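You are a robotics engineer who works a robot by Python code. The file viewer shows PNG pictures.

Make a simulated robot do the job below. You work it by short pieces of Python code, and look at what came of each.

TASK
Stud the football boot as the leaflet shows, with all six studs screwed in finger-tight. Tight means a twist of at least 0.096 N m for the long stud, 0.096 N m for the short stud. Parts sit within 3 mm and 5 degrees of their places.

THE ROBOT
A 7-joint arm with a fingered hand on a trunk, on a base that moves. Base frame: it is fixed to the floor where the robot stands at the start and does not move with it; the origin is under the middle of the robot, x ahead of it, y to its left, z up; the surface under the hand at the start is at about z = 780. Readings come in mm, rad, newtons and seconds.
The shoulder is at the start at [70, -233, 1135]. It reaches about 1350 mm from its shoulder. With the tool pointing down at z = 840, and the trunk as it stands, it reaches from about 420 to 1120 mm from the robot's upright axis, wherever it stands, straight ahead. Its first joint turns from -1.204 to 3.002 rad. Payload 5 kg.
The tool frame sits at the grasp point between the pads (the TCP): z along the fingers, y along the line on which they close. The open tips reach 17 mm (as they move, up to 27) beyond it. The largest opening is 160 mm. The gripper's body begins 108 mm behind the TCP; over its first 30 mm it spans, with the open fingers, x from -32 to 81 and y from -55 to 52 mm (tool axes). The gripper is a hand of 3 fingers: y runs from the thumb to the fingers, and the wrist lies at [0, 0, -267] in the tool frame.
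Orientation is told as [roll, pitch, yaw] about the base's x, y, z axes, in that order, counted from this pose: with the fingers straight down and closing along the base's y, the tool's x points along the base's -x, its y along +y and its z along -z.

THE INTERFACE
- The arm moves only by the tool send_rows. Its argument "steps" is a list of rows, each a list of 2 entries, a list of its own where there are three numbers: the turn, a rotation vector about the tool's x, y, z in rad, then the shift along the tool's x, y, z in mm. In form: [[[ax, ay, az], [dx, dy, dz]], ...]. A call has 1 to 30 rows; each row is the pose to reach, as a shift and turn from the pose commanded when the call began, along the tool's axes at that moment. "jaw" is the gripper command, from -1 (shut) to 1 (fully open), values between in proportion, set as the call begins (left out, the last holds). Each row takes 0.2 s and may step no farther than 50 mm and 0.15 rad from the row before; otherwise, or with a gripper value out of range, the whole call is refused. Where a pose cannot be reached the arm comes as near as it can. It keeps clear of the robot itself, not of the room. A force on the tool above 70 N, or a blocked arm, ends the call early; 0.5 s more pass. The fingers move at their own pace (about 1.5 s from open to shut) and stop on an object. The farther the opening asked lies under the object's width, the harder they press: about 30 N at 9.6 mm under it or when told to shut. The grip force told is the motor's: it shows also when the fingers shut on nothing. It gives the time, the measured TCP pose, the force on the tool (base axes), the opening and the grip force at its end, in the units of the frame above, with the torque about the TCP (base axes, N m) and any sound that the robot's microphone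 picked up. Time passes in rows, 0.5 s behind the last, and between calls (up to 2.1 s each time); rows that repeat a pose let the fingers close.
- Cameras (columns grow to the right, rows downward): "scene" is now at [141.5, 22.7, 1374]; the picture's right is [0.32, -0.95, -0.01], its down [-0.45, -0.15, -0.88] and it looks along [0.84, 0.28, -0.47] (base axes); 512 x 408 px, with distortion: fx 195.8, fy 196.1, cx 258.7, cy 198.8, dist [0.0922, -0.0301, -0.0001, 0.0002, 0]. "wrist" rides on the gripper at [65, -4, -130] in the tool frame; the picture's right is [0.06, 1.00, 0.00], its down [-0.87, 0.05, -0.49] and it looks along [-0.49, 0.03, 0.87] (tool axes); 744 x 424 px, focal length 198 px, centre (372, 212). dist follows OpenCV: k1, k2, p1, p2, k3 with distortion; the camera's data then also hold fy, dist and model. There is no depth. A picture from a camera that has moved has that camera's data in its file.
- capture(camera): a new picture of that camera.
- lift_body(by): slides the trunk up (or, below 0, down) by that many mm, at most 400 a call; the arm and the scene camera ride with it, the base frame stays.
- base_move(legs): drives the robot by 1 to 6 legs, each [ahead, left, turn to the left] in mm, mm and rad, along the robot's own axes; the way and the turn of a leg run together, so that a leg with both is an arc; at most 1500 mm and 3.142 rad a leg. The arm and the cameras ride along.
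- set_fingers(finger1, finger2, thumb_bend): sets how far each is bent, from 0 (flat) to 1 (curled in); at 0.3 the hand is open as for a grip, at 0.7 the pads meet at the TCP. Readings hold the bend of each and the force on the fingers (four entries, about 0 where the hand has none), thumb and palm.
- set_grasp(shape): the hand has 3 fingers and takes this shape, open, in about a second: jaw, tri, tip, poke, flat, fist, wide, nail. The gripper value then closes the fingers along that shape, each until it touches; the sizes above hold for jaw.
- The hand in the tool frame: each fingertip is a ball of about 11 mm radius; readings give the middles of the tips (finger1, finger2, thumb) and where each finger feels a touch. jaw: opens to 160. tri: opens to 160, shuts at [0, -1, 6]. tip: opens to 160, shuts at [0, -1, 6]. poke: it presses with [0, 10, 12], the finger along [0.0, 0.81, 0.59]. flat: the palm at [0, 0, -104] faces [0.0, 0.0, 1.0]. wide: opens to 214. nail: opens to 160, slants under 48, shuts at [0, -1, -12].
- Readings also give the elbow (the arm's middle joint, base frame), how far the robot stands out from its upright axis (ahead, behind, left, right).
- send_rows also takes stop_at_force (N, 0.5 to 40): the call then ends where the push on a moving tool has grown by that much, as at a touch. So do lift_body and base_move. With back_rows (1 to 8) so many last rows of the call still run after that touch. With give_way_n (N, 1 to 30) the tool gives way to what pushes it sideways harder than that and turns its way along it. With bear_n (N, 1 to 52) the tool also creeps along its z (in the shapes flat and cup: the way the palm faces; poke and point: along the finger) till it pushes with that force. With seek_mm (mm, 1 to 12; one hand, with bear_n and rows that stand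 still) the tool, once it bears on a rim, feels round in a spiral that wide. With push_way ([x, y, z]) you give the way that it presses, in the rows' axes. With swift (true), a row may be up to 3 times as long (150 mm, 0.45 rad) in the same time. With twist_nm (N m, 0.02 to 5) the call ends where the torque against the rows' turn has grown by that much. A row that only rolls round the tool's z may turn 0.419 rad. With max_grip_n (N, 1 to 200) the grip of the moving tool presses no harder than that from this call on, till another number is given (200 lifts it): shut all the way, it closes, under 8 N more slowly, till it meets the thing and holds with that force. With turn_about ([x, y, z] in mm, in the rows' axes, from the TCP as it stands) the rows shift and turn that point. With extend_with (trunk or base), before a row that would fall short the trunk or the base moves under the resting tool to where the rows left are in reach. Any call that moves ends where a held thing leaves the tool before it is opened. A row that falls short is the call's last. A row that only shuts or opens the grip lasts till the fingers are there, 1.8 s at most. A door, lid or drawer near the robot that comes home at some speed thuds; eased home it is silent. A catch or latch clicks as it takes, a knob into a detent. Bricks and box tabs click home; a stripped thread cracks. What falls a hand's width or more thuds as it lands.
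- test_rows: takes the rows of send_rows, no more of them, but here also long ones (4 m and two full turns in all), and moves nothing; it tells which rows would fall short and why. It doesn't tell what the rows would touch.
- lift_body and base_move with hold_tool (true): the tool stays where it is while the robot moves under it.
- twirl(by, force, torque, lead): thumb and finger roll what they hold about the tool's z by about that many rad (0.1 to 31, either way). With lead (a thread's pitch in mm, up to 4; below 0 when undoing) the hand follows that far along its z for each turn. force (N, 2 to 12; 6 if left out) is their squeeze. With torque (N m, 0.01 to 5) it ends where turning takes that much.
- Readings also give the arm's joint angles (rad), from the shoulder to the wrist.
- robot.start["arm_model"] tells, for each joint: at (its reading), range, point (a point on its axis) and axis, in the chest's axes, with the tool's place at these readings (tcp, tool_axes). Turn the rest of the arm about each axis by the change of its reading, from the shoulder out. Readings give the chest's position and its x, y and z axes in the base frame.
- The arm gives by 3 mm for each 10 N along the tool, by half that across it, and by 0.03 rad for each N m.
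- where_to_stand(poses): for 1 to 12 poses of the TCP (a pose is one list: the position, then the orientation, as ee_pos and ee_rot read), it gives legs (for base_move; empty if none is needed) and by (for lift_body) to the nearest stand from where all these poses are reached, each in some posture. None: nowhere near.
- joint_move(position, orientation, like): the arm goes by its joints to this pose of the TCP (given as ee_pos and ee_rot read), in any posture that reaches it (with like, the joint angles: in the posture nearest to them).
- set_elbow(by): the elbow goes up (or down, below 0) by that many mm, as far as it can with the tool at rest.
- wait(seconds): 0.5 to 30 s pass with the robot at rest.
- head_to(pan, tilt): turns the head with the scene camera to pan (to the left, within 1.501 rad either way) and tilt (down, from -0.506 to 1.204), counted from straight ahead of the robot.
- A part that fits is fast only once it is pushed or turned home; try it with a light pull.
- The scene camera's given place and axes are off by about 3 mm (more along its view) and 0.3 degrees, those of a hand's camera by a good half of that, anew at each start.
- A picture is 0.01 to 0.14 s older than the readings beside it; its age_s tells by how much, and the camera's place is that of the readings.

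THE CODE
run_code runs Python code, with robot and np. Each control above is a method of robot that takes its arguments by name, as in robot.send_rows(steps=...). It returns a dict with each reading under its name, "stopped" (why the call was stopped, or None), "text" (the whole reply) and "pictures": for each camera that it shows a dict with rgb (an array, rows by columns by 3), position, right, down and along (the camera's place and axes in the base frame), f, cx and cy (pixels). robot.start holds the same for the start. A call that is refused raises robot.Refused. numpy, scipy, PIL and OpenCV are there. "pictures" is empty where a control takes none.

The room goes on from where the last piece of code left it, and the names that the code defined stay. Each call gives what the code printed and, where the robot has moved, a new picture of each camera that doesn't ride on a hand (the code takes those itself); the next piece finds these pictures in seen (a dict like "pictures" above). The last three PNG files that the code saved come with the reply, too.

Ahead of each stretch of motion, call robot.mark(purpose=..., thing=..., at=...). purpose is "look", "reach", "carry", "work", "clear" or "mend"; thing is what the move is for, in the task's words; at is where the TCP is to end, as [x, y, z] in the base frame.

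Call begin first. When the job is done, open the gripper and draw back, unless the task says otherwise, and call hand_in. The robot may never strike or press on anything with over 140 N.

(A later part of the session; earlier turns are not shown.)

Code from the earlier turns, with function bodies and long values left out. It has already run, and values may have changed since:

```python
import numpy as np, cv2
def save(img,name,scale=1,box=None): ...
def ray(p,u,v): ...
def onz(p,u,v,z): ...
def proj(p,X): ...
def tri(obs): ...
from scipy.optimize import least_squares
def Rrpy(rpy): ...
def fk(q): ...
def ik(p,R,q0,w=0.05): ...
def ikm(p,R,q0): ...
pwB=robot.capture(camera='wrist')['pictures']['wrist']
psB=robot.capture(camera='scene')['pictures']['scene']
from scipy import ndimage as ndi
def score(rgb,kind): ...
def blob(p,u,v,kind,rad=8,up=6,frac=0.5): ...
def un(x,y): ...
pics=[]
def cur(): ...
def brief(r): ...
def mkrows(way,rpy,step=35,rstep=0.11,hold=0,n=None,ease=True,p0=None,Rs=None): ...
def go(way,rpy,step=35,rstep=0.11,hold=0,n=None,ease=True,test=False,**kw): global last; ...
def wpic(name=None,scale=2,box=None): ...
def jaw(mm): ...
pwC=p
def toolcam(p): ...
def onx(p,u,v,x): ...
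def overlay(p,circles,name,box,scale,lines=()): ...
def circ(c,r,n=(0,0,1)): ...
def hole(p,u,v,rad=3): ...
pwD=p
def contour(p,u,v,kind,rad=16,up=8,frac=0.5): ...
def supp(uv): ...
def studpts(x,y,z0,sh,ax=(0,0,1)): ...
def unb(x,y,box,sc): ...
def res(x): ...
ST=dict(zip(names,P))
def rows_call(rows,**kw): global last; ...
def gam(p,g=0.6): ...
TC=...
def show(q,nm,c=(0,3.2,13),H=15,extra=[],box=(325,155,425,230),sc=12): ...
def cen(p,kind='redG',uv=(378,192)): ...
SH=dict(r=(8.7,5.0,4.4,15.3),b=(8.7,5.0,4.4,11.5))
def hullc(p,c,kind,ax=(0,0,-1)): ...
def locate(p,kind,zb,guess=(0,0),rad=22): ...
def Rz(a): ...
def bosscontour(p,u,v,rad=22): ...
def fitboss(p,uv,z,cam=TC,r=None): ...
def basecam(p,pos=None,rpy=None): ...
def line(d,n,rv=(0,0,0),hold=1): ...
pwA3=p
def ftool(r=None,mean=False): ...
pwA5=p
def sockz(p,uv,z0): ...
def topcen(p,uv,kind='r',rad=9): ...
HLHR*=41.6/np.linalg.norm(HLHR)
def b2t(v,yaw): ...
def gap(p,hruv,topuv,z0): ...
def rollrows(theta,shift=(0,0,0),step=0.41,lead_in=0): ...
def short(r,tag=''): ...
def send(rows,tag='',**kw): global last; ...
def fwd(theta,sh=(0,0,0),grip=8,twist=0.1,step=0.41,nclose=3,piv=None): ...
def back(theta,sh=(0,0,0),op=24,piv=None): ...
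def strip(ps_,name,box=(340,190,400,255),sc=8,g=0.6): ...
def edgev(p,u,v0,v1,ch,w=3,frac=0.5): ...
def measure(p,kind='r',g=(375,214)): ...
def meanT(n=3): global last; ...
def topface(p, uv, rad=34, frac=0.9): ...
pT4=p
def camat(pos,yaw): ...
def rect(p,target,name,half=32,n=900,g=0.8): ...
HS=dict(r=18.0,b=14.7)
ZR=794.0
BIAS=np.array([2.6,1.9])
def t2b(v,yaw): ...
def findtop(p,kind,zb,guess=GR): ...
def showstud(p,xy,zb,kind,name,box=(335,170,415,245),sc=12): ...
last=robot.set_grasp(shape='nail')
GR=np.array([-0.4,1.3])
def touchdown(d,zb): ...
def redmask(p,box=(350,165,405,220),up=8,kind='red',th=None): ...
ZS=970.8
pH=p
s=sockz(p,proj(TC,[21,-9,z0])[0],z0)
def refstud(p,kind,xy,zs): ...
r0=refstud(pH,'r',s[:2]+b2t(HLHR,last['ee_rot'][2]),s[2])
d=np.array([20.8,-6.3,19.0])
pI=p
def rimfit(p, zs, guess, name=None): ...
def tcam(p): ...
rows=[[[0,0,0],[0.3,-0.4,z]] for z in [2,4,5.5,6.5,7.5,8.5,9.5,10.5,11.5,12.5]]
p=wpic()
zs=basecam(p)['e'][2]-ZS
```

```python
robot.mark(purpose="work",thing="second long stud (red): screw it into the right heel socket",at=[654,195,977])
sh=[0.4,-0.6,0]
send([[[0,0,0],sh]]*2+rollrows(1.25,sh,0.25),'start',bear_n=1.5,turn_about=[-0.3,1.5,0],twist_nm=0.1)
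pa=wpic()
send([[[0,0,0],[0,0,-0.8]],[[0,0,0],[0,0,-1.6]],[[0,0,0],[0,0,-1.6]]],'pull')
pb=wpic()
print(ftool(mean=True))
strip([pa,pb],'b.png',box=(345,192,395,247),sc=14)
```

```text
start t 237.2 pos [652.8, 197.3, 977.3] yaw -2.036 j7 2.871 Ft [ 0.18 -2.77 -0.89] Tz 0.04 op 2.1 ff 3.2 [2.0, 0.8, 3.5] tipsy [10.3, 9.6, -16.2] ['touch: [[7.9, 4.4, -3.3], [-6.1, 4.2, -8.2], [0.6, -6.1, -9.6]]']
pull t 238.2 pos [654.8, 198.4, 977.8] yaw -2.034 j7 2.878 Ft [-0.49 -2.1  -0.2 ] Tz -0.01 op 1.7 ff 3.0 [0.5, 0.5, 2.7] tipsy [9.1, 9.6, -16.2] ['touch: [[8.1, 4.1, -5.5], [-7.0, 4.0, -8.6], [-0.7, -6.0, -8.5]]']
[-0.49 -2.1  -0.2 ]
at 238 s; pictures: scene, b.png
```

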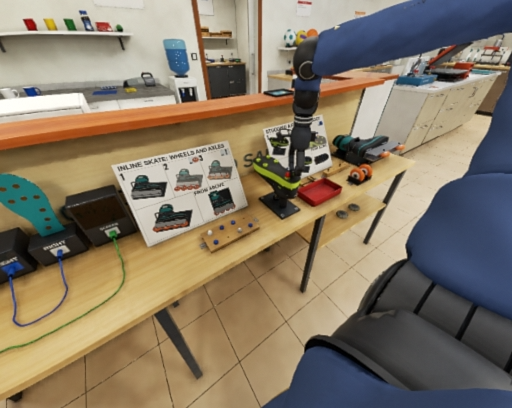

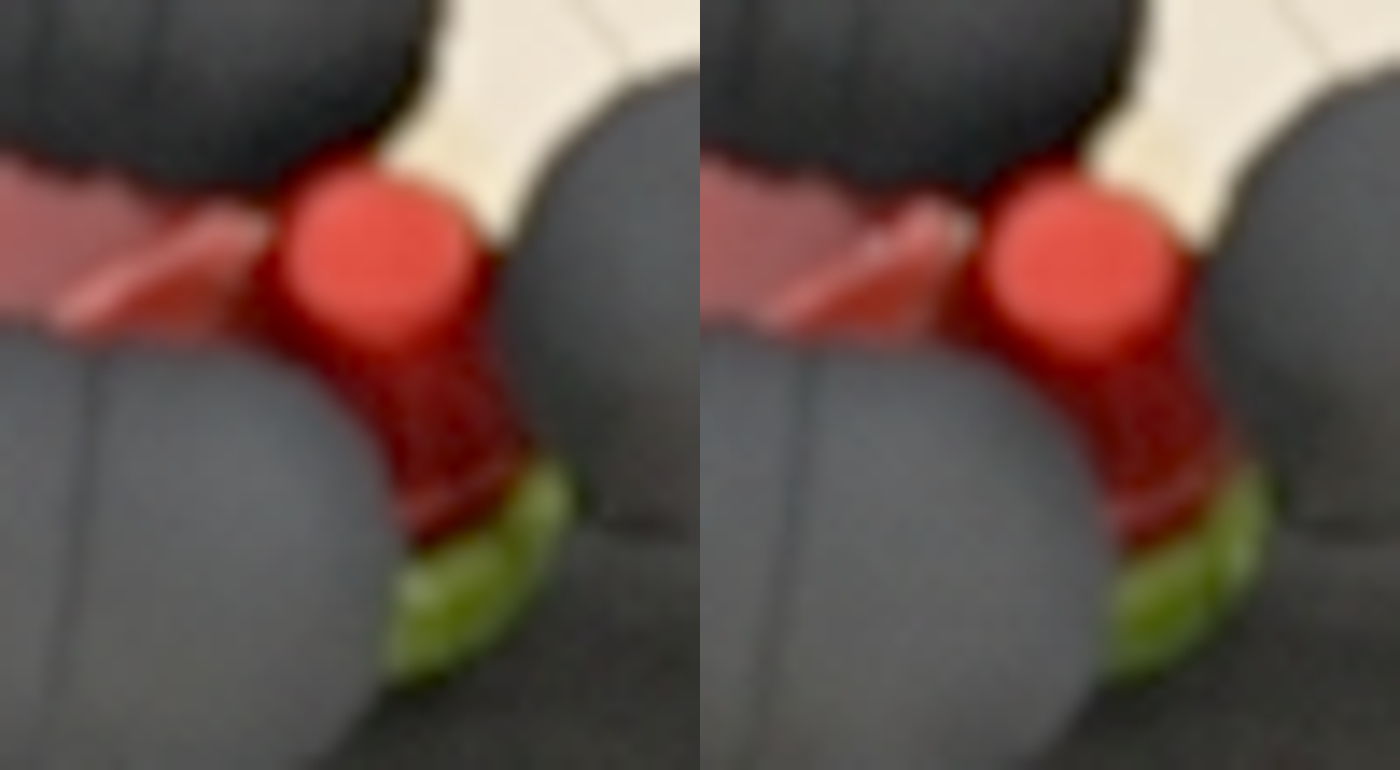

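```python
def rimfit(p,zs,guess,name=None,a0=185,a1=356):
    sc=score(p['rgb'],'lime');x=np.array(guess,float)
    for it in range(2):
        c0=proj(TC,[*x,zs+3.7])[0];pts=[]
        for a in np.radians(np.arange(a0,a1,6)):
            d=np.array([np.cos(a),np.sin(a)]);rs=np.arange(7,22,0.05)
            pr=ndi.map_coordinates(sc,[c0[1]+rs*d[1],c0[0]+rs*d[0]],order=3)
            k=np.argmax(pr[:220])
            if pr[k]<55: continue
            lo=np.nonzero(pr[k:]<0.5*pr[k])[0]
            if len(lo): pts.append(c0+rs[k+lo[0]]*d)
        pts=np.array(pts)
        def res(x):
            uv=proj(TC,np.vstack([circ([*x,zs],10.1),circ([*x,zs+7.5],10.1)])).astype(np.float32);h=cv2.convexHull(uv)
            return np.array([cv2.pointPolygonTest(h,(float(q[0]),float(q[1])),True) for q in pts])
        f=least_squares(res,x,jac=lambda x:np.stack([res(x+d)-res(x-d) for d in np.eye(2)*.5],1),loss='soft_l1',f_scale=0.3);x=f.x
    if name: overlay(gam(tcam(p)),[(circ([*f.x,zs],10.1),(255,0,255)),(circ([*f.x,zs+7.5],10.1),(255,0,255))],name,(335,150,415,225),12)
    return f.x,len(pts),np.abs(f.fun).mean()
print('ref (good grip after +0.6,-0.7)',rimfit(pT4,14.9,(0.5,1)))
def regrip_tip(j7,zfinal,op=24):
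    global last
    z=last['ee_pos'][2];up=1020-z
    send([[[0,0,0],[0,0,0]],[[0,0,0],[0,0,-up*0.15]],[[0,0,0],[0,0,-up*0.55]],[[0,0,0],[0,0,-up]]],'up',jaw=jaw(26),max_grip_n=8)
    last=robot.set_grasp(shape='tip');short(last)
    th=j7-last['joint angles'][6];dz=up+z-zfinal
    rows=rollrows(th)
    while len(rows)<7: rows.append(rows[-1])
    rows+=[[[0,0,th],[0,0,dz*s]] for s in (0.3,0.7,1,1)]
    send(rows,'swing',jaw=jaw(op),turn_about=[-0.3,1.5,0])
regrip_tip(-1.7,ZS+21.7)
p=wpic('b.png',4,(240,120,510,330));zs=basecam(p)['e'][2]-ZS
print(zs,rimfit(p,zs,(0,1.5),'a.png'))
```

```text
ref (good grip after +0.6,-0.7) (array([0.35, 1.71]), 21, np.float64(0.17958093050052223))
up t 240.3 pos [652.5, 196.2, 1018.4] yaw -2.032 j7 2.861 Ft [-0.8  -0.49  0.5 ] Tz -0.02 op 24.0 ff 0.0 [0.0, 0.0, 0.1] tipsy [22.4, 24.0, -24.9] []
 t 241.2 pos [652.5, 195.8, 1018.0] yaw -2.032 j7 2.862 Ft [ 0.89  0.89 -1.  ] Tz 0.0 op 157.4 ff 0.0 [0.0, 0.0, 0.0] tipsy [86.5, 86.2, -90.0] []
swing t 245.1 pos [655.6, 196.0, 991.5] yaw 2.528 j7 -1.585 Ft [ 0.43 -0.43 -0.7 ] Tz -0.03 op 24.7 ff 0.0 [0.0, 0.1, 0.0] tipsy [23.5, 23.0, -24.2] []
20.230066905179115 (array([-1.14,  0.43]), 19, np.float64(0.9938988822074213))
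at 245 s; pictures: scene, b.png, a.png
```

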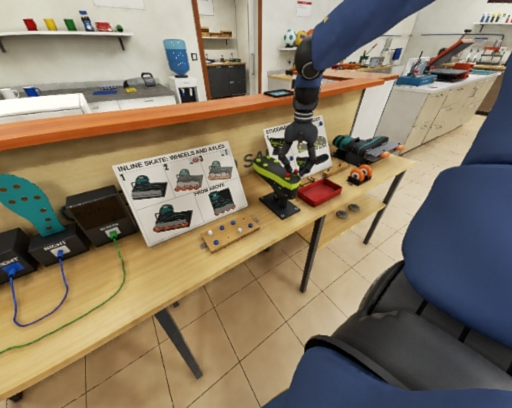

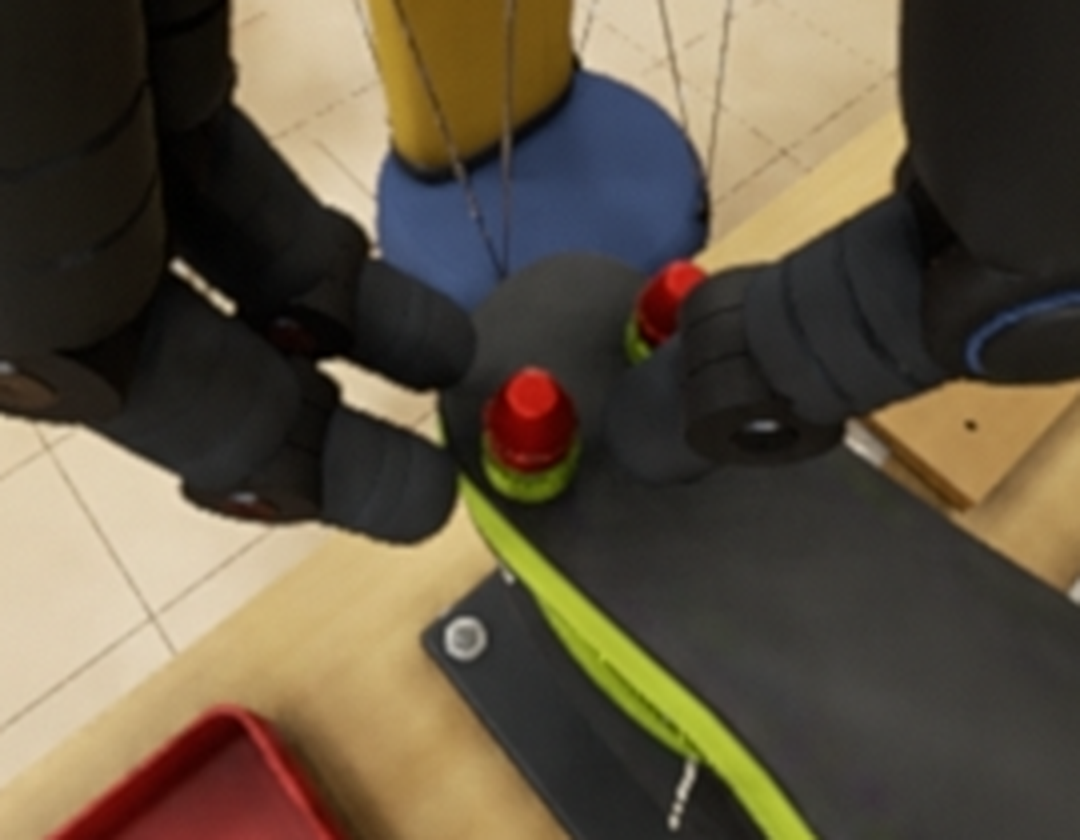

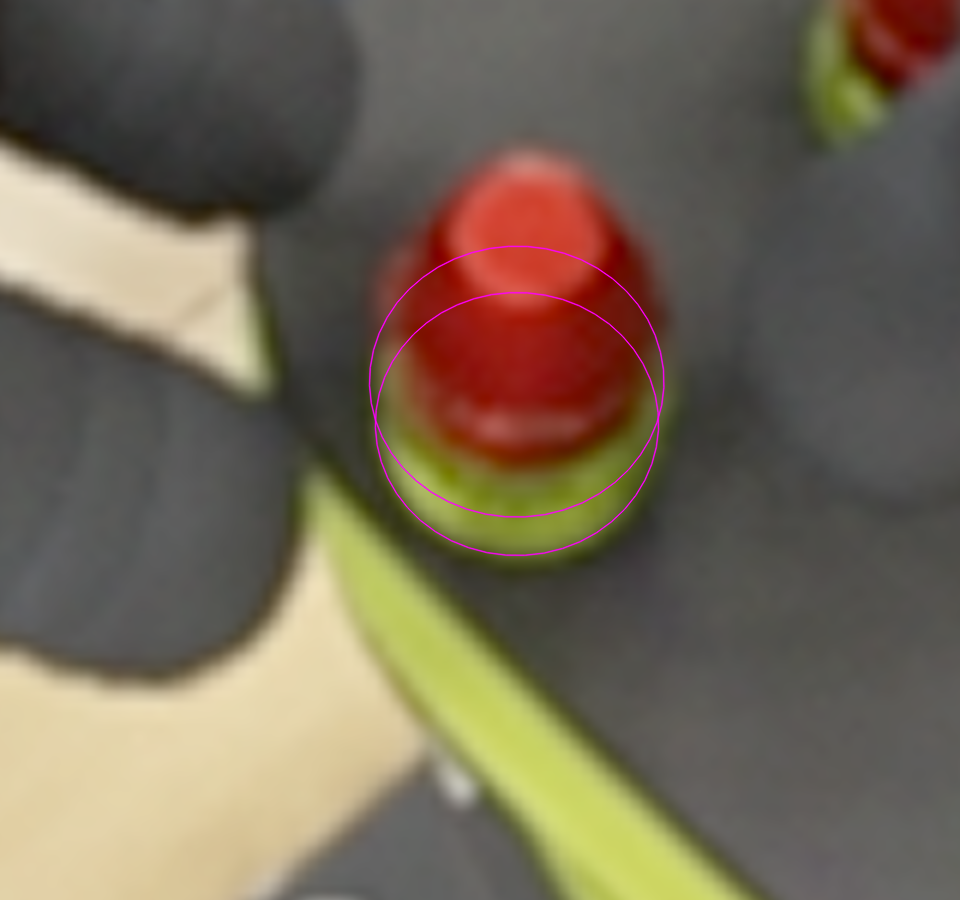

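```python
def rimfit(p,zs,guess,name=None,a0=185,a1=356):
    sc=score(p['rgb'],'lime');x=np.array(guess,float)
    for it in range(2):
        c0=proj(TC,[*x,zs+3.7])[0];pts=[]
        for a in np.radians(np.arange(a0,a1,5)):
            d=np.array([np.cos(a),np.sin(a)]);rs=np.arange(7,22,0.05)
            pr=ndi.map_coordinates(sc,[c0[1]+rs*d[1],c0[0]+rs*d[0]],order=3)
            k=np.argmax(pr[:160])
            if pr[k]<55: continue
            lo=np.nonzero(pr[k:]<0.5*pr[k])[0]
            if len(lo): pts.append(c0+rs[k+lo[0]]*d)
        pts=np.array(pts)
        def res(x):
            uv=proj(TC,np.vstack([circ([*x,zs],10.1),circ([*x,zs+7.5],10.1)])).astype(np.float32);h=cv2.convexHull(uv)
            return np.array([cv2.pointPolygonTest(h,(float(q[0]),float(q[1])),True) for q in pts])
        for k in range(2):
            f=least_squares(res,x,jac=lambda x:np.stack([res(x+d)-res(x-d) for d in np.eye(2)*.5],1),loss='soft_l1',f_scale=0.3);x=f.x
            pts=pts[np.abs(f.fun)<1.0] if (np.abs(f.fun)<1.0).sum()>5 else pts
    if name: overlay(gam(tcam(p)),[(circ([*f.x,zs],10.1),(255,0,255)),(circ([*f.x,zs+7.5],10.1),(255,0,255))],name,(335,150,415,225),12)
    return f.x,len(pts),np.abs(f.fun).mean()
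TG=np.array([0.1,2.1]);PIV=[-0.5,2.8,0]
def look_rim():
    p=wpic();zs=basecam(p)['e'][2]-ZS
    xy,n,e=rimfit(p,zs,TG);print('   plane',round(zs,1),'stud',xy,n,round(e,2))
    ok=n>=10 and e<0.5 and np.abs(xy-TG).max()<4
    return p,zs,xy,ok
def back2(theta,lift,dz=0,op=24):
    if lift>0:
        rows=[[[0,0,0],[0,0,-lift*0.4]],[[0,0,0],[0,0,-lift]]]+rollrows(-theta,(0,0,-lift))+[[[0,0,-theta],[0,0,(dz-lift)/2]],[[0,0,-theta],[0,0,dz]]]
    else:
        rows=[[[0,0,0],[0,0,0]],[[0,0,0],[0,0,dz]]]+rollrows(-theta,(0,0,dz))
    return send(rows,'back',jaw=jaw(op),turn_about=PIV)
def rundown(n,theta,lift,zt,zend,kind):
    # zt: wanted tool z of the socket plane at the first stroke
    shots=[]
    for i in range(n):
        p,zs,xy,ok=look_rim();shots.append(p)
        if not ok: print('cannot locate');break
        d=xy-TG;d=np.where(np.abs(d)>0.35,d*0.85,0)
        fwd(theta,sh=(d[0],d[1],np.clip((zs-zt)*0.5,-1.5,1.5) if abs(zs-zt)>1 else 0),twist=0.07)
        if last['stopped']: break
        if last['ft_torque'][2]>0.085 or np.abs(ftool()).max()>12: print('high load');break
        z2=max(zend,zt-0.14*theta);back2(theta,lift,zt-z2);zt=z2
    return shots
shots=rundown(3,4.35,11,21.0,17.2,'r')
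strip(shots+[wpic()],'a.png',box=(345,200,395,268),sc=7)
```

```text
plane 20.2 stud [-1.22  0.3 ] 26 0.09
fwd t 248.6 pos [652.0, 198.1, 994.5] yaw -1.823 j7 2.658 Ft [-0.78  1.75 -1.7 ] Tz -0.01 op 3.6 ff 8.1 [3.1, 4.8, 3.5] tipsy [7.2, 9.2, -13.7] ['touch: [[6.7, 6.2, 8.0], [-8.0, 6.0, 9.1], [-1.0, -4.2, 6.9]]']
back t 252.1 pos [657.4, 199.6, 991.7] yaw 2.53 j7 -1.588 Ft [-0.61 -0.18 -1.  ] Tz -0.02 op 24.4 ff 0.2 [0.1, 0.0, 0.1] tipsy [21.7, 22.4, -23.6] []
   plane 20.4 stud [0.33 3.12] 29 0.14
fwd t 256.3 pos [650.3, 198.0, 991.3] yaw -1.827 j7 2.658 Ft [ 3.08 -0.9  -1.79] Tz 0.03 op 5.8 ff 8.0 [4.0, 2.7, 4.1] tipsy [7.9, 9.8, -12.4] ['touch: [[8.4, 6.0, 8.0], [-8.0, 5.9, 7.9], [0.3, -3.6, 7.4]]']
back t 259.9 pos [656.1, 198.6, 990.2] yaw 2.527 j7 -1.595 Ft [1.06 0.11 0.4 ] Tz 0.01 op 23.0 ff 0.0 [0.0, 0.0, 0.0] tipsy [22.2, 23.0, -23.8] []
   plane 19.4 stud [-0.85  1.8 ] 24 0.09
fwd t 264.0 pos [651.2, 198.7, 991.7] yaw -1.826 j7 2.656 Ft [-1.29  2.2  -2.2 ] Tz 0.03 op 2.0 ff 7.7 [4.8, 6.2, 5.2] tipsy [8.9, 8.9, -13.5] ['touch: [[7.9, 6.7, 8.1], [-8.1, 5.6, 9.2], [-0.3, -3.9, 7.6]]']
back t 267.6 pos [655.2, 200.1, 990.4] yaw 2.53 j7 -1.604 Ft [0.98 0.17 0.2 ] Tz 0.01 op 24.1 ff 0.0 [0.0, 0.0, 0.0] tipsy [21.9, 22.4, -25.1] []
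at 268 s; pictures: scene, a.png
```

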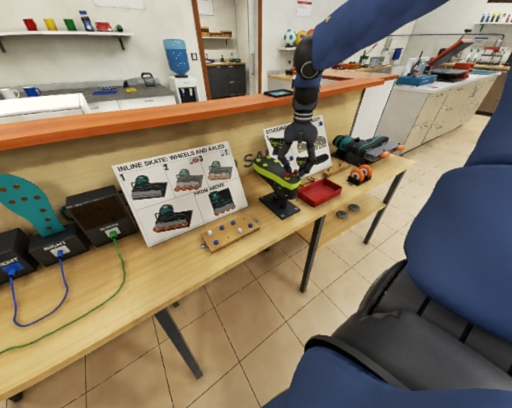

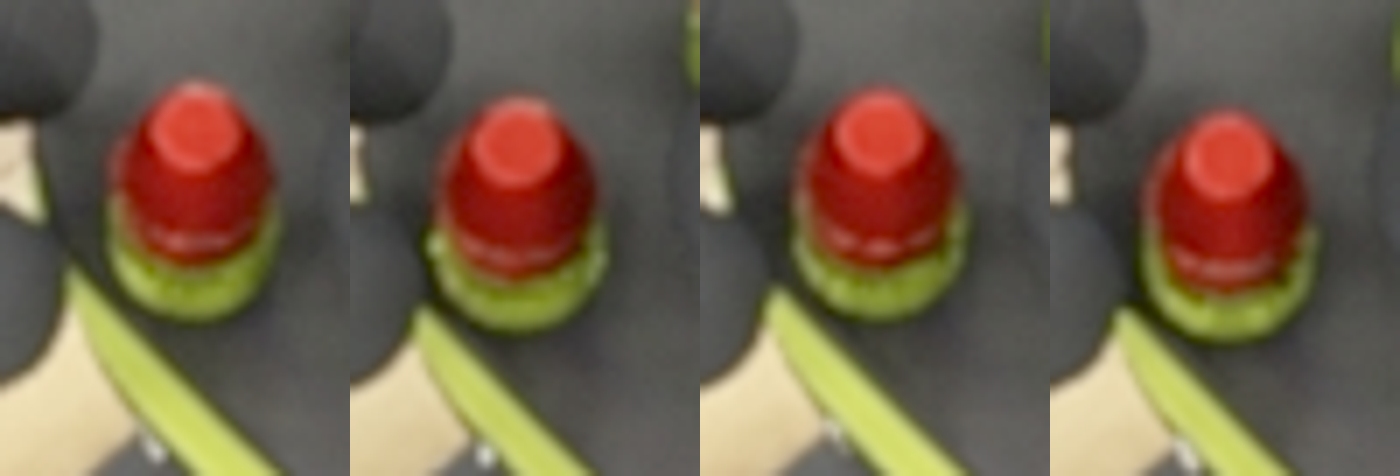

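```python
def rundown(n,theta,lift,zt,zend,kind,gain=0.5):
    shots=[]
    for i in range(n):
        p,zs,xy,ok=look_rim();shots.append(p)
        if not ok: print('cannot locate');break
        d=xy-TG;d=np.where(np.abs(d)>0.5,d*(gain if np.abs(d).max()<2 else 0.8),0)
        fwd(theta,sh=(d[0],d[1],np.clip((zs-zt)*0.5,-1.5,1.5) if abs(zs-zt)>1 else 0),twist=0.07)
        if last['stopped']: break
        if last['ft_torque'][2]>0.085 or np.abs(ftool()).max()>12: print('high load');break
        z2=max(zend,zt-0.14*theta);back2(theta,lift,zt-z2);zt=z2
    return shots
shots=rundown(6,4.35,12,19.2,17.2,'r')
strip(shots[-3:]+[wpic()],'a.png',box=(345,200,395,268),sc=7)
```

```text
plane 19.9 stud [1.7  1.79] 25 0.07
fwd t 271.7 pos [651.1, 197.3, 991.4] yaw -1.827 j7 2.651 Ft [ 0.21 -1.19 -2.3 ] Tz 0.02 op 3.9 ff 8.2 [4.1, 4.0, 5.9] tipsy [8.2, 10.1, -12.7] ['touch: [[8.4, 5.1, 7.8], [-8.1, 5.3, 9.3], [0.6, -4.0, 6.1]]']
back t 275.2 pos [655.9, 200.0, 990.6] yaw 2.528 j7 -1.611 Ft [-0.02  0.14 -0.2 ] Tz -0.01 op 24.3 ff 0.1 [0.1, 0.1, 0.0] tipsy [22.6, 22.9, -23.8] []
   plane 20.2 stud [0.41 2.01] 28 0.14
fwd t 279.4 pos [651.5, 197.8, 990.4] yaw -1.827 j7 2.651 Ft [ 3.66  1.32 -2.1 ] Tz 0.0 op 3.8 ff 8.0 [6.8, 3.7, 4.8] tipsy [9.1, 10.8, -12.4] ['touch: [[8.0, 5.0, 8.6], [-7.9, 6.6, 9.0], [0.2, -4.5, 8.3]]']
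back t 282.9 pos [655.0, 199.3, 988.6] yaw 2.529 j7 -1.616 Ft [ 0.13 -0.34 -0.8 ] Tz 0.0 op 22.6 ff 0.0 [0.0, 0.1, 0.0] tipsy [21.8, 21.8, -24.5] []
   plane 18.2 stud [0.64 1.08] 28 0.13
fwd t 287.0 pos [650.7, 198.9, 989.0] yaw -1.825 j7 2.648 Ft [-1.23 -0.4  -3.1 ] Tz 0.09 op 4.4 ff 8.1 [4.9, 5.3, 6.5] tipsy [7.7, 11.5, -14.5] ['touch: [[8.1, 5.6, 8.3], [-8.1, 7.3, 9.8], [0.6, -5.1, 8.7]]']
high load
at 287 s; pictures: scene, a.png
```

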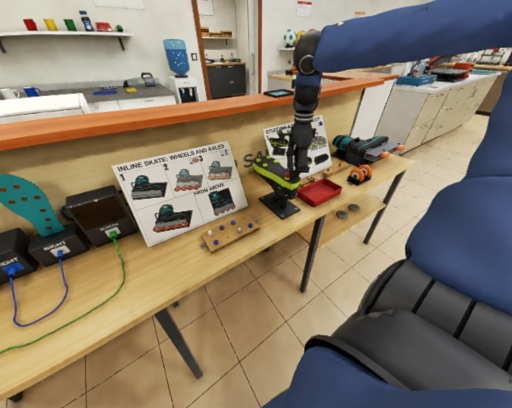

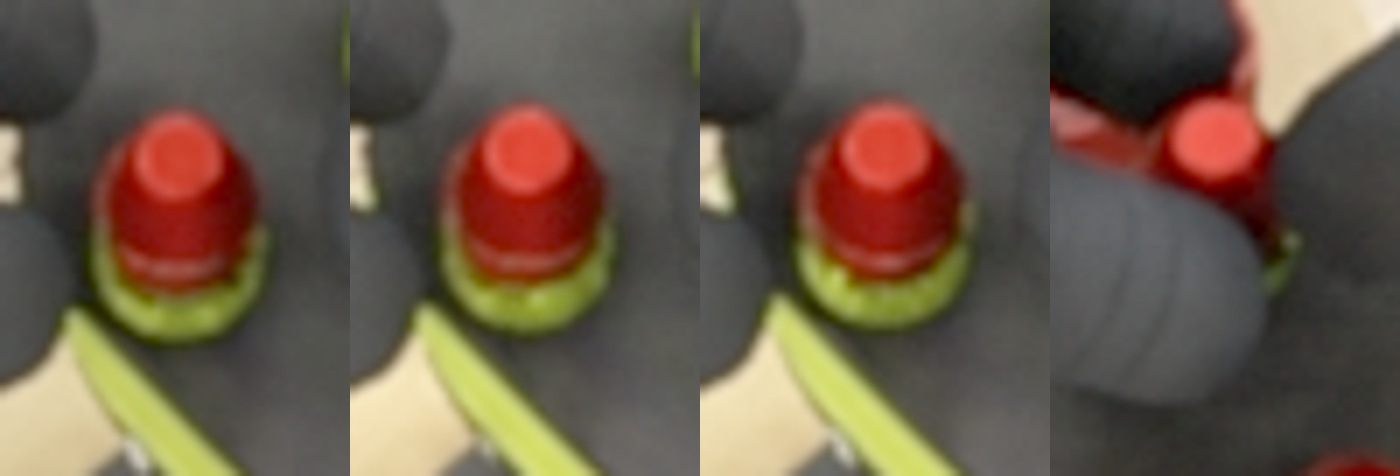

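```python
def tighten(turn_back,thing):
    global last
    robot.mark(purpose="work",thing=thing,at=list(last['ee_pos']))
    p=pics[-1];zs=basecam(p)['e'][2]-ZS
    if turn_back>0:
        back2(turn_back,0,float(np.clip(zs-14.8,0,5)))
    p,zs,xy,ok=look_rim()
    if not ok: print('cannot locate');return
    d=(xy-TG)*0.7;dz=float(np.clip((zs-14.6)*0.7,-1.5,1.5))
    send([[[0,0,0],[d[0],d[1],dz]]]*5,'grip',jaw=-1,max_grip_n=14)
    pa=wpic()
    if all(t is not None and t[2]<11 for t in last.get('touch',[None])):
        send([[[0,0,0.04*i],[0,0,0]] for i in range(1,20)],'tight',twist_nm=0.15,turn_about=PIV)
        meanT(1)
    strip([p,pa,wpic()],'a.png',box=(340,200,400,268),sc=8)
tighten(0.75,"second long stud (red): tighten it in the right heel socket")
```

```text
back t 289.0 pos [652.0, 196.1, 984.7] yaw -1.065 j7 1.906 Ft [-0.37  0.25 -0.9 ] Tz -0.01 op 24.4 ff 0.0 [0.1, 0.0, 0.1] tipsy [22.4, 21.1, -24.1] []
   plane 14.2 stud [-2.37  1.34] 13 0.08
grip t 290.9 pos [651.7, 193.4, 984.3] yaw -1.07 j7 1.911 Ft [ 0.24 -1.69  0.3 ] Tz 0.02 op 3.9 ff 10.3 [4.9, 3.4, 10.7] tipsy [12.9, 11.3, -14.0] ['mean force: [-0.41, -0.16, 0.12]', 'touch: [[8.0, 8.8, 7.2], [-7.8, 6.2, 5.8], [0.9, -5.2, 5.3]]']
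tight t 295.2 pos [652.2, 196.0, 984.9] yaw -1.402 j7 2.239 Ft [ 0.11 -3.03 -0.08] Tz 0.09 op 3.3 ff 13.8 [15.8, 5.7, 14.9] tipsy [12.3, 8.4, -14.0] ['touch: [[8.7, 9.0, 5.8], [-6.6, 8.5, 5.8], [1.5, -4.7, 5.0]]', 'stopped in row 10: the torque grew by the amount asked; the commanded pose is now the measured one']
T [[0.05], [0.01], [0.13]] F [ 0.51 -2.68 -0.14]
at 296 s; pictures: scene, a.png
```

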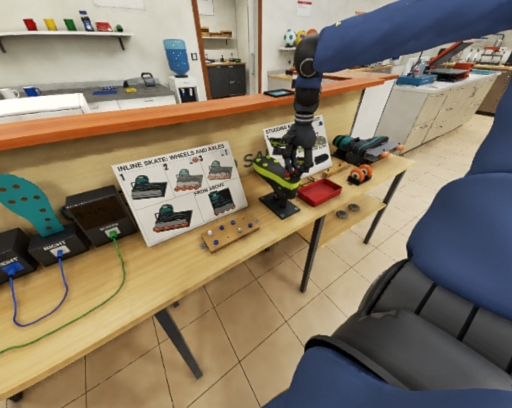

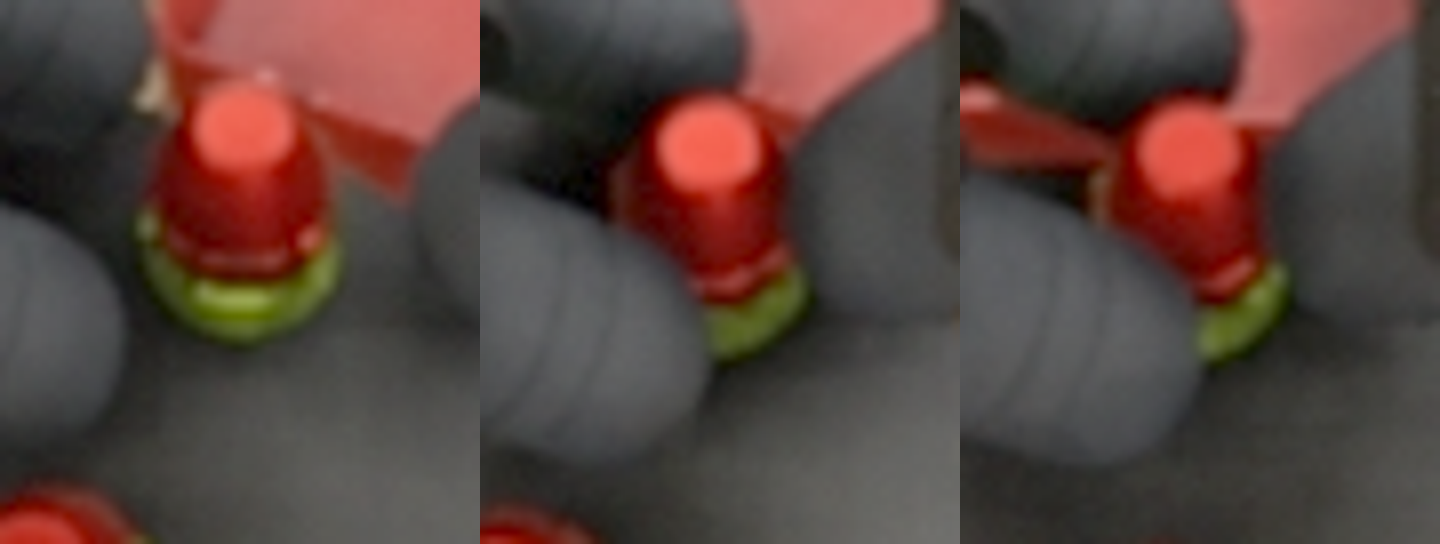

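```python
send([[[0,0,0.03*i],[0,0,0]] for i in range(1,5)],'nudge',twist_nm=0.05,turn_about=PIV)
meanT(2)
```

```text
nudge t 297.2 pos [650.7, 195.7, 983.8] yaw -1.524 j7 2.372 Ft [ 2.77 -1.47  0.32] Tz 0.18 op 3.3 ff 14.1 [16.7, 7.3, 12.8] tipsy [12.7, 10.0, -14.0] ['touch: [[8.8, 8.0, 6.5], [-8.0, 7.3, 4.8], [-0.9, -4.6, 4.2]]']
T [[0.05, 0.02], [-0.03, -0.01], [0.13, 0.16]] F [ 2.53 -1.2   0.34]
at 298 s; pictures: scene
```

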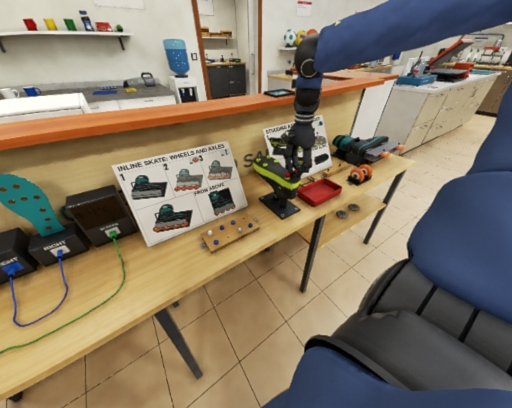

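```python
print('leaflet',onz(basecam(pwD),*un(866,385),781),onz(basecam(pwD),*un(182,339),781),tri([(pwC,*un(732,177)),(pwB,*un(658,369)),(psB,130+392/4-.5,100+160/4-.5)]))
SH['b']=(8.7,5.0,4.4,11.8)
def to_rack(key,yaw,thing,via,prev):
    global last
    robot.mark(purpose="clear",thing=prev,at=[last['ee_pos'][0],last['ee_pos'][1],1020])
    up=1020-last['ee_pos'][2]
    send([[[0,0,0],[0,0,0]],[[0,0,0],[0,0,-up*0.15]],[[0,0,0],[0,0,-up*0.55]],[[0,0,0],[0,0,-up]]],'up',jaw=jaw(26),max_grip_n=12)
    pk=wpic()
    tgt=ST[key]+BIAS-t2b(GR,yaw)
    robot.mark(purpose="reach",thing=thing,at=[tgt[0],tgt[1],794])
    last=robot.set_grasp(shape='nail')
    rows=mkrows(via+[[*tgt,850],[*tgt,804]],[0,0,yaw],step=34,rstep=0.135,hold=1)
    # finish the turn before the last 45 mm of descent
    rv=np.array(rows[-1][0]);k=max(i for i,r_ in enumerate(rows) if r_[1][2]<rows[-1][1][2]-40)+1
    if np.linalg.norm(rv)/k<0.148:
        for i in range(len(rows)): rows[i][0]=(rv*min(1,(i+1)/k)).tolist()
    t=robot.test_rows(steps=rows)['text'].split('\n')[0];print(len(rows),k,t)
    if not t.startswith('every'): return None,None,None
    send(rows,'go',jaw=jaw(26))
    p=wpic('b.png',3,(220,100,530,350));zb=basecam(p)['e'][2]-ZR
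    xy,e=locate(p,'b',zb);print('zb',zb,'stud',xy,e)
    show(p,'a.png',c=(*xy,zb),H=11.8,box=(315,150,435,240),sc=10)
    return p,zb,xy
BIAS=np.array([2.0,0.8])
p,zb,xy=to_rack('b4',-0.9,"first short stud (blue) in the rack",[[642,320,1012],[633,388,925]],"second long stud (red) in the right heel socket")
```

```text
leaflet [769.34 356.55 781.  ] [704.15 790.08 781.  ] (array([ 913.66,  379.49, 1046.92]), [0.6732703894611735, 2.07945948643113, 2.7216466460435953])
up t 300.1 pos [650.7, 196.1, 1021.2] yaw -1.529 j7 2.351 Ft [ 0.01 -0.2   0.3 ] Tz 0.02 op 26.5 ff 0.0 [0.0, 0.1, 0.1] tipsy [23.0, 24.1, -25.3] []
15 11 every row is in reach
go t 304.4 pos [630.9, 405.3, 803.9] yaw -0.902 j7 2.264 Ft [ 0.34 -0.11  0.2 ] Tz 0.0 op 26.4 ff 0.1 [0.0, 0.1, 0.0] tipsy [22.8, 24.2, -24.8] []
zb 9.948834813195276 stud [-0.12 -0.49] [-0.51 -0.22 -0.12  0.24]
at 304 s; pictures: scene, b.png, a.png
```

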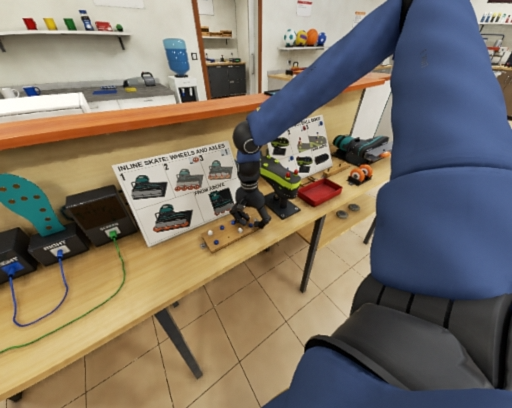

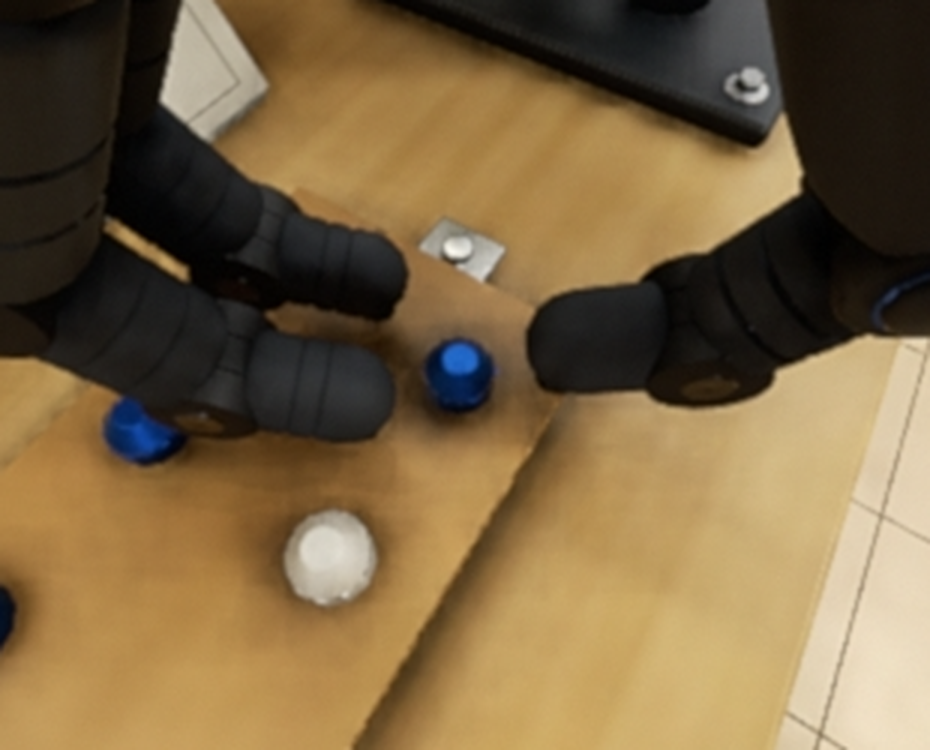

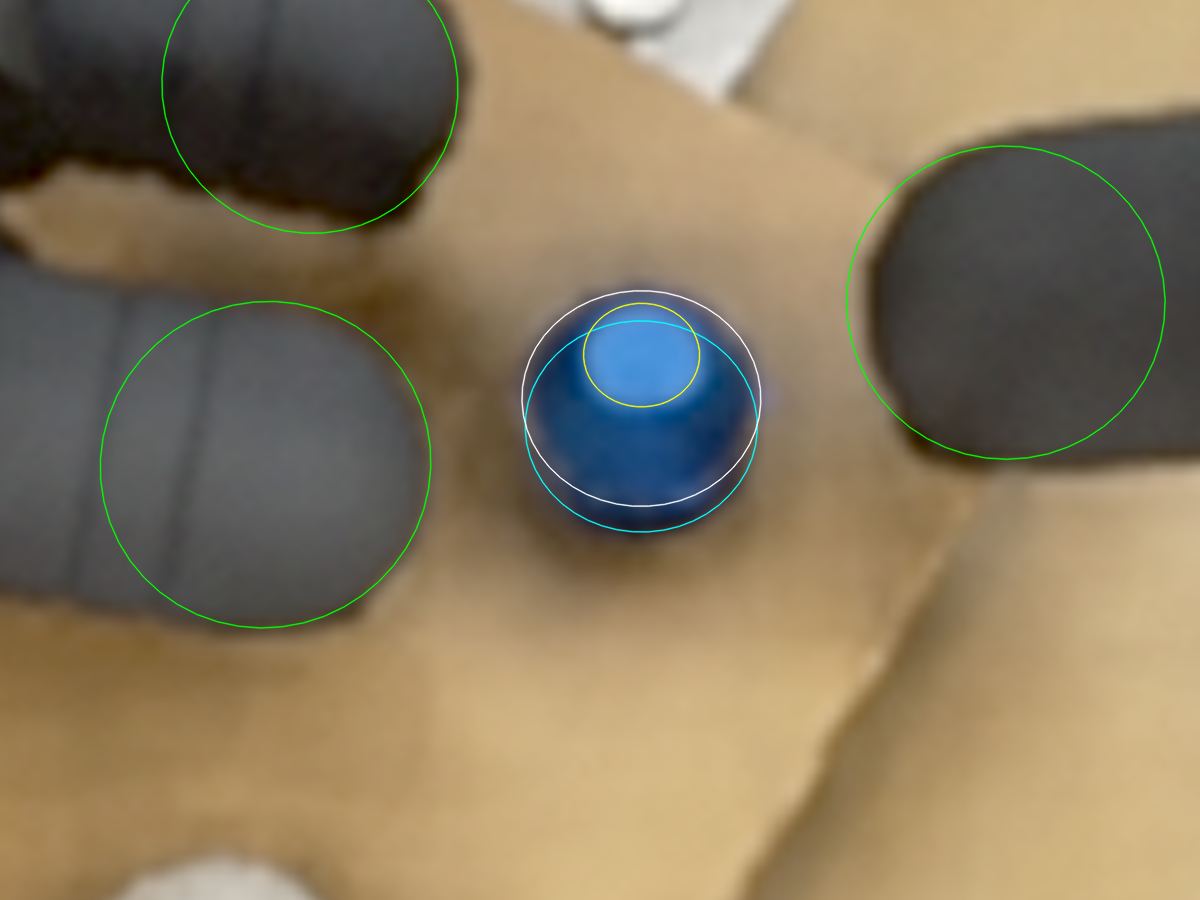

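```python
GR=np.array([-0.5,1.1])
def setdown(xy,zb):
    d=xy-GR
    send([[[0,0,0],[d[0],d[1],z]] for z in (2,4,zb-5,zb-5,zb-5,zb-5,zb-5)],'bear',bear_n=1.3)
    p=wpic();xy,e=locate(p,'b',-1.2);print('stud',xy,e)
    show(p,'a.png',c=(*xy,-1.2),H=11.8,box=(315,160,435,250),sc=10)
    return p,xy
p,xy=setdown(xy,zb)
```

```text
bear t 306.0 pos [629.5, 404.0, 795.6] yaw -0.902 j7 2.264 Ft [ 0.73  0.2  -0.1 ] Tz 0.0 op 26.5 ff 0.0 [0.0, 0.0, 0.1] tipsy [22.8, 24.2, -24.8] ['mean force: [0.43, 0.14, 0.23]']
stud [1.29 0.76] [ 0.47 -0.59  0.16 -0.18]
at 306 s; pictures: scene, a.png
```

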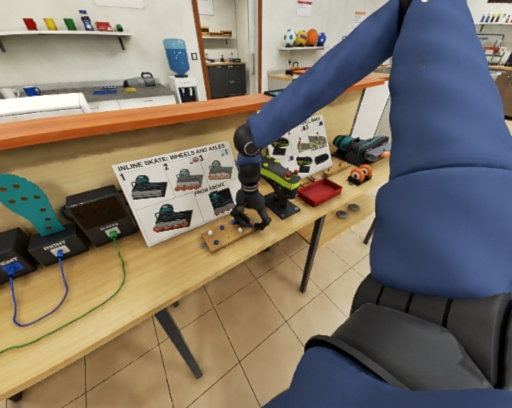

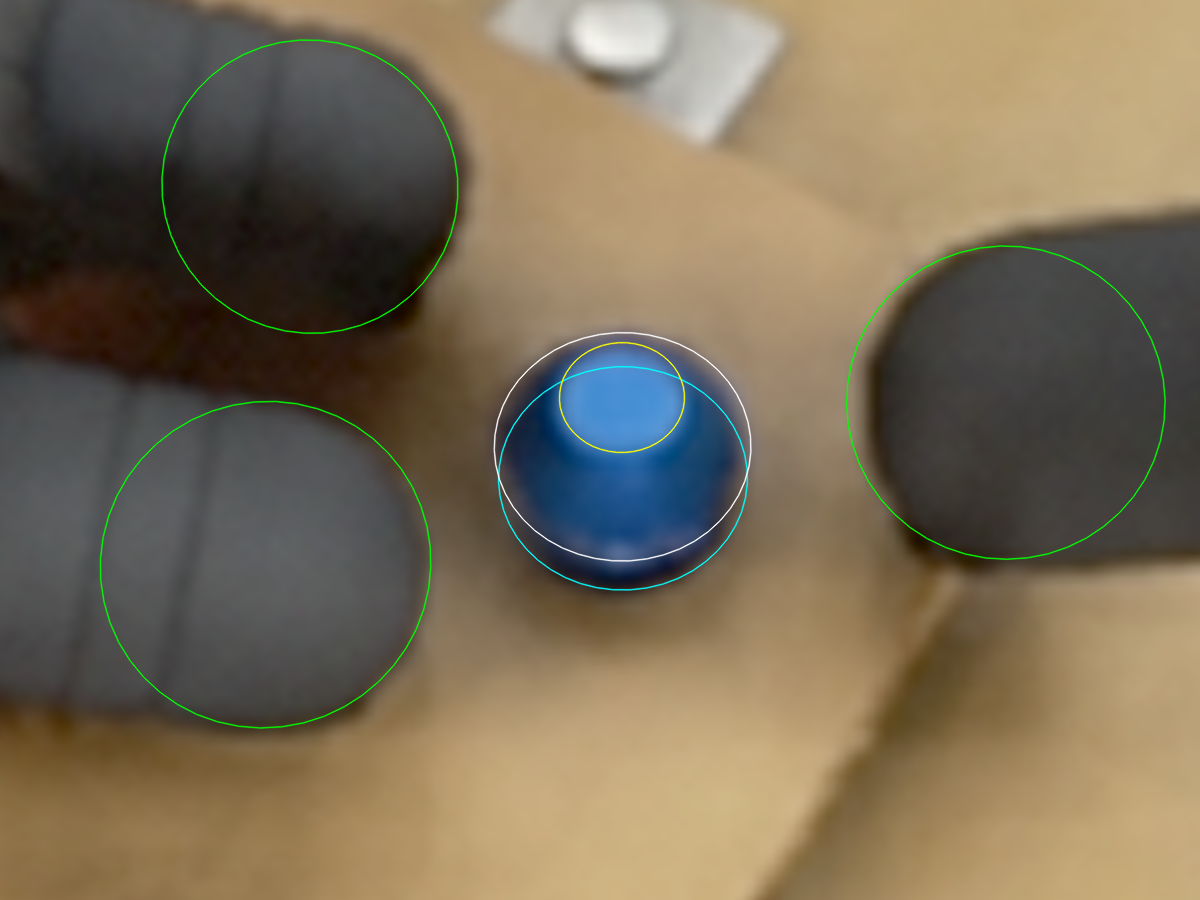

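```python
send([[[0,0,0],[0.3,-0.3,1.5]]]*5,'bear',bear_n=1.5)
p=wpic();xy,e=locate(p,'b',-1.2);print('stud',xy,e)
show(p,'a.png',c=(*xy,-1.2),H=11.8,box=(315,160,435,250),sc=10)
```

```text
bear t 307.4 pos [628.3, 403.7, 792.2] yaw -0.902 j7 2.264 Ft [ 0.77 -0.02 -1.6 ] Tz -0.02 op 26.5 ff 0.1 [0.0, 0.0, 1.8] tipsy [22.8, 24.2, -24.8] ['mean force: [0.06, 0.27, 0.8]', 'touch: [-, -, [0.0, -24.1, -1.2]]']
stud [-0.84  1.5 ] [-0.09  0.05 -0.06  0.24]
at 307 s; pictures: scene, a.png
```

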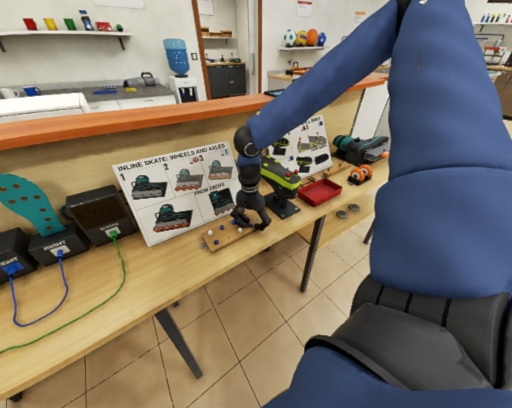

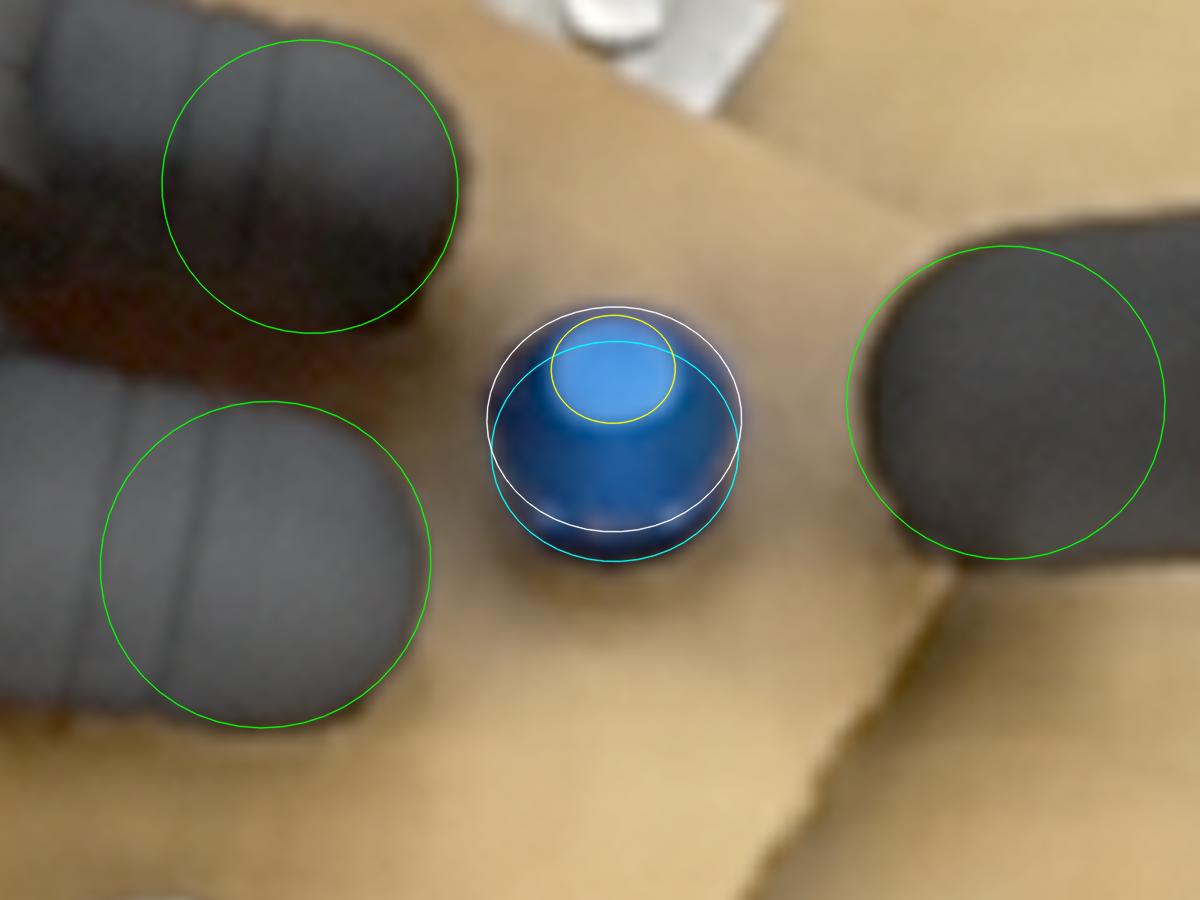

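```python
send([[[0,0,0],[-0.2,0.3,-0.5]]]*2,'ease')
if max(last['finger forces'])<1.0:
    send([[[0,0,0],[0,0,0]]]*9,'close',jaw=-1,max_grip_n=3)
p=wpic();print(last['fingertips']);pG=p
show(p,'a.png',c=(-0.5,1.2,-1.2),H=11.8,box=(315,160,435,250),sc=10)
```

```text
ease t 308.4 pos [628.5, 403.7, 792.3] yaw -0.902 j7 2.262 Ft [ 0.96  0.38 -1.4 ] Tz 0.0 op 26.1 ff 0.1 [1.3, 0.1, 0.5] tipsy [22.8, 24.2, -23.9] ['touch: [[16.8, 18.4, -1.4], -, [0.2, -24.4, -0.3]]']
[[14.5, 22.8, -12.1], [-14.8, 24.2, -12.2], [-0.3, -23.9, -13.9]]
at 308 s; pictures: scene, a.png
```

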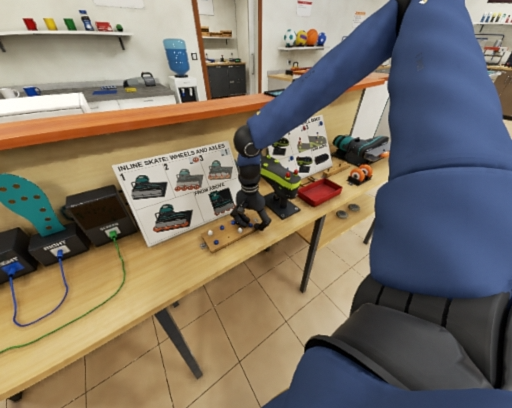

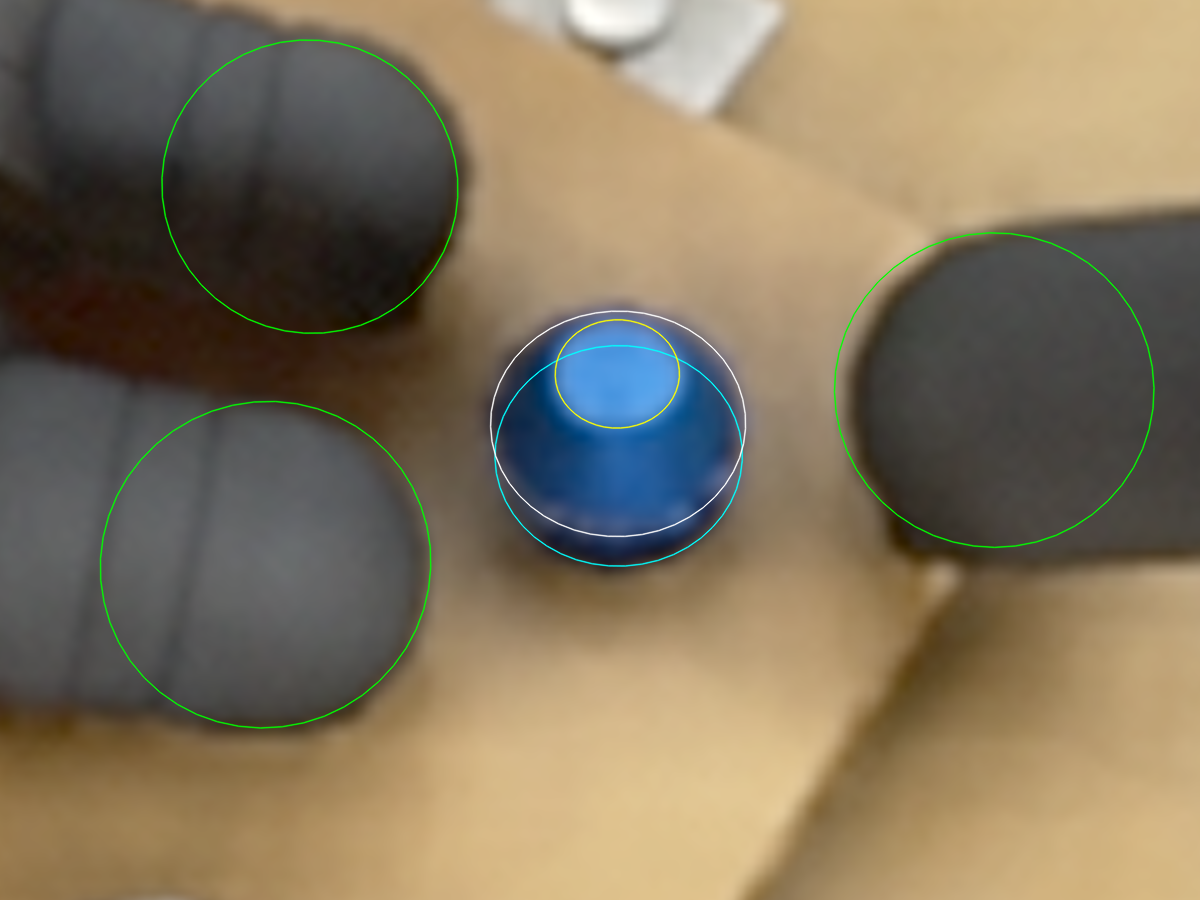

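```python
send([[[0,0,0],[0,0,-0.7]]]*2,'ease')
if max(last['finger forces'])<1.0:
    send([[[0,0,0],[0,0,0]]]*9,'close',jaw=-1,max_grip_n=3)
p=wpic();print(last['fingertips']);pG=p
show(p,'a.png',c=(-0.5,1.2,-1.2),H=11.8,box=(315,160,435,250),sc=10)
```

```text
ease t 309.0 pos [628.8, 404.5, 793.8] yaw -0.902 j7 2.264 Ft [ 1.2   0.57 -0.61] Tz -0.02 op 26.0 ff 0.1 [0.2, 0.0, 0.0] tipsy [22.6, 24.2, -24.9] []
close t 312.4 pos [628.8, 404.3, 793.0] yaw -0.902 j7 2.262 Ft [ 1.36  1.33 -1.1 ] Tz 0.01 op 4.5 ff 2.8 [3.7, 0.8, 2.0] tipsy [10.2, 10.1, -16.5] ['mean force: [-0.03, 0.08, 0.56]', 'touch: [[8.1, 3.9, -5.5], [-7.2, 5.7, -9.8], [-1.3, -7.3, -9.2]]']
[[14.9, 10.2, -11.4], [-15.0, 10.1, -11.8], [-0.1, -16.5, -14.1]]
at 312 s; pictures: scene, a.png
```

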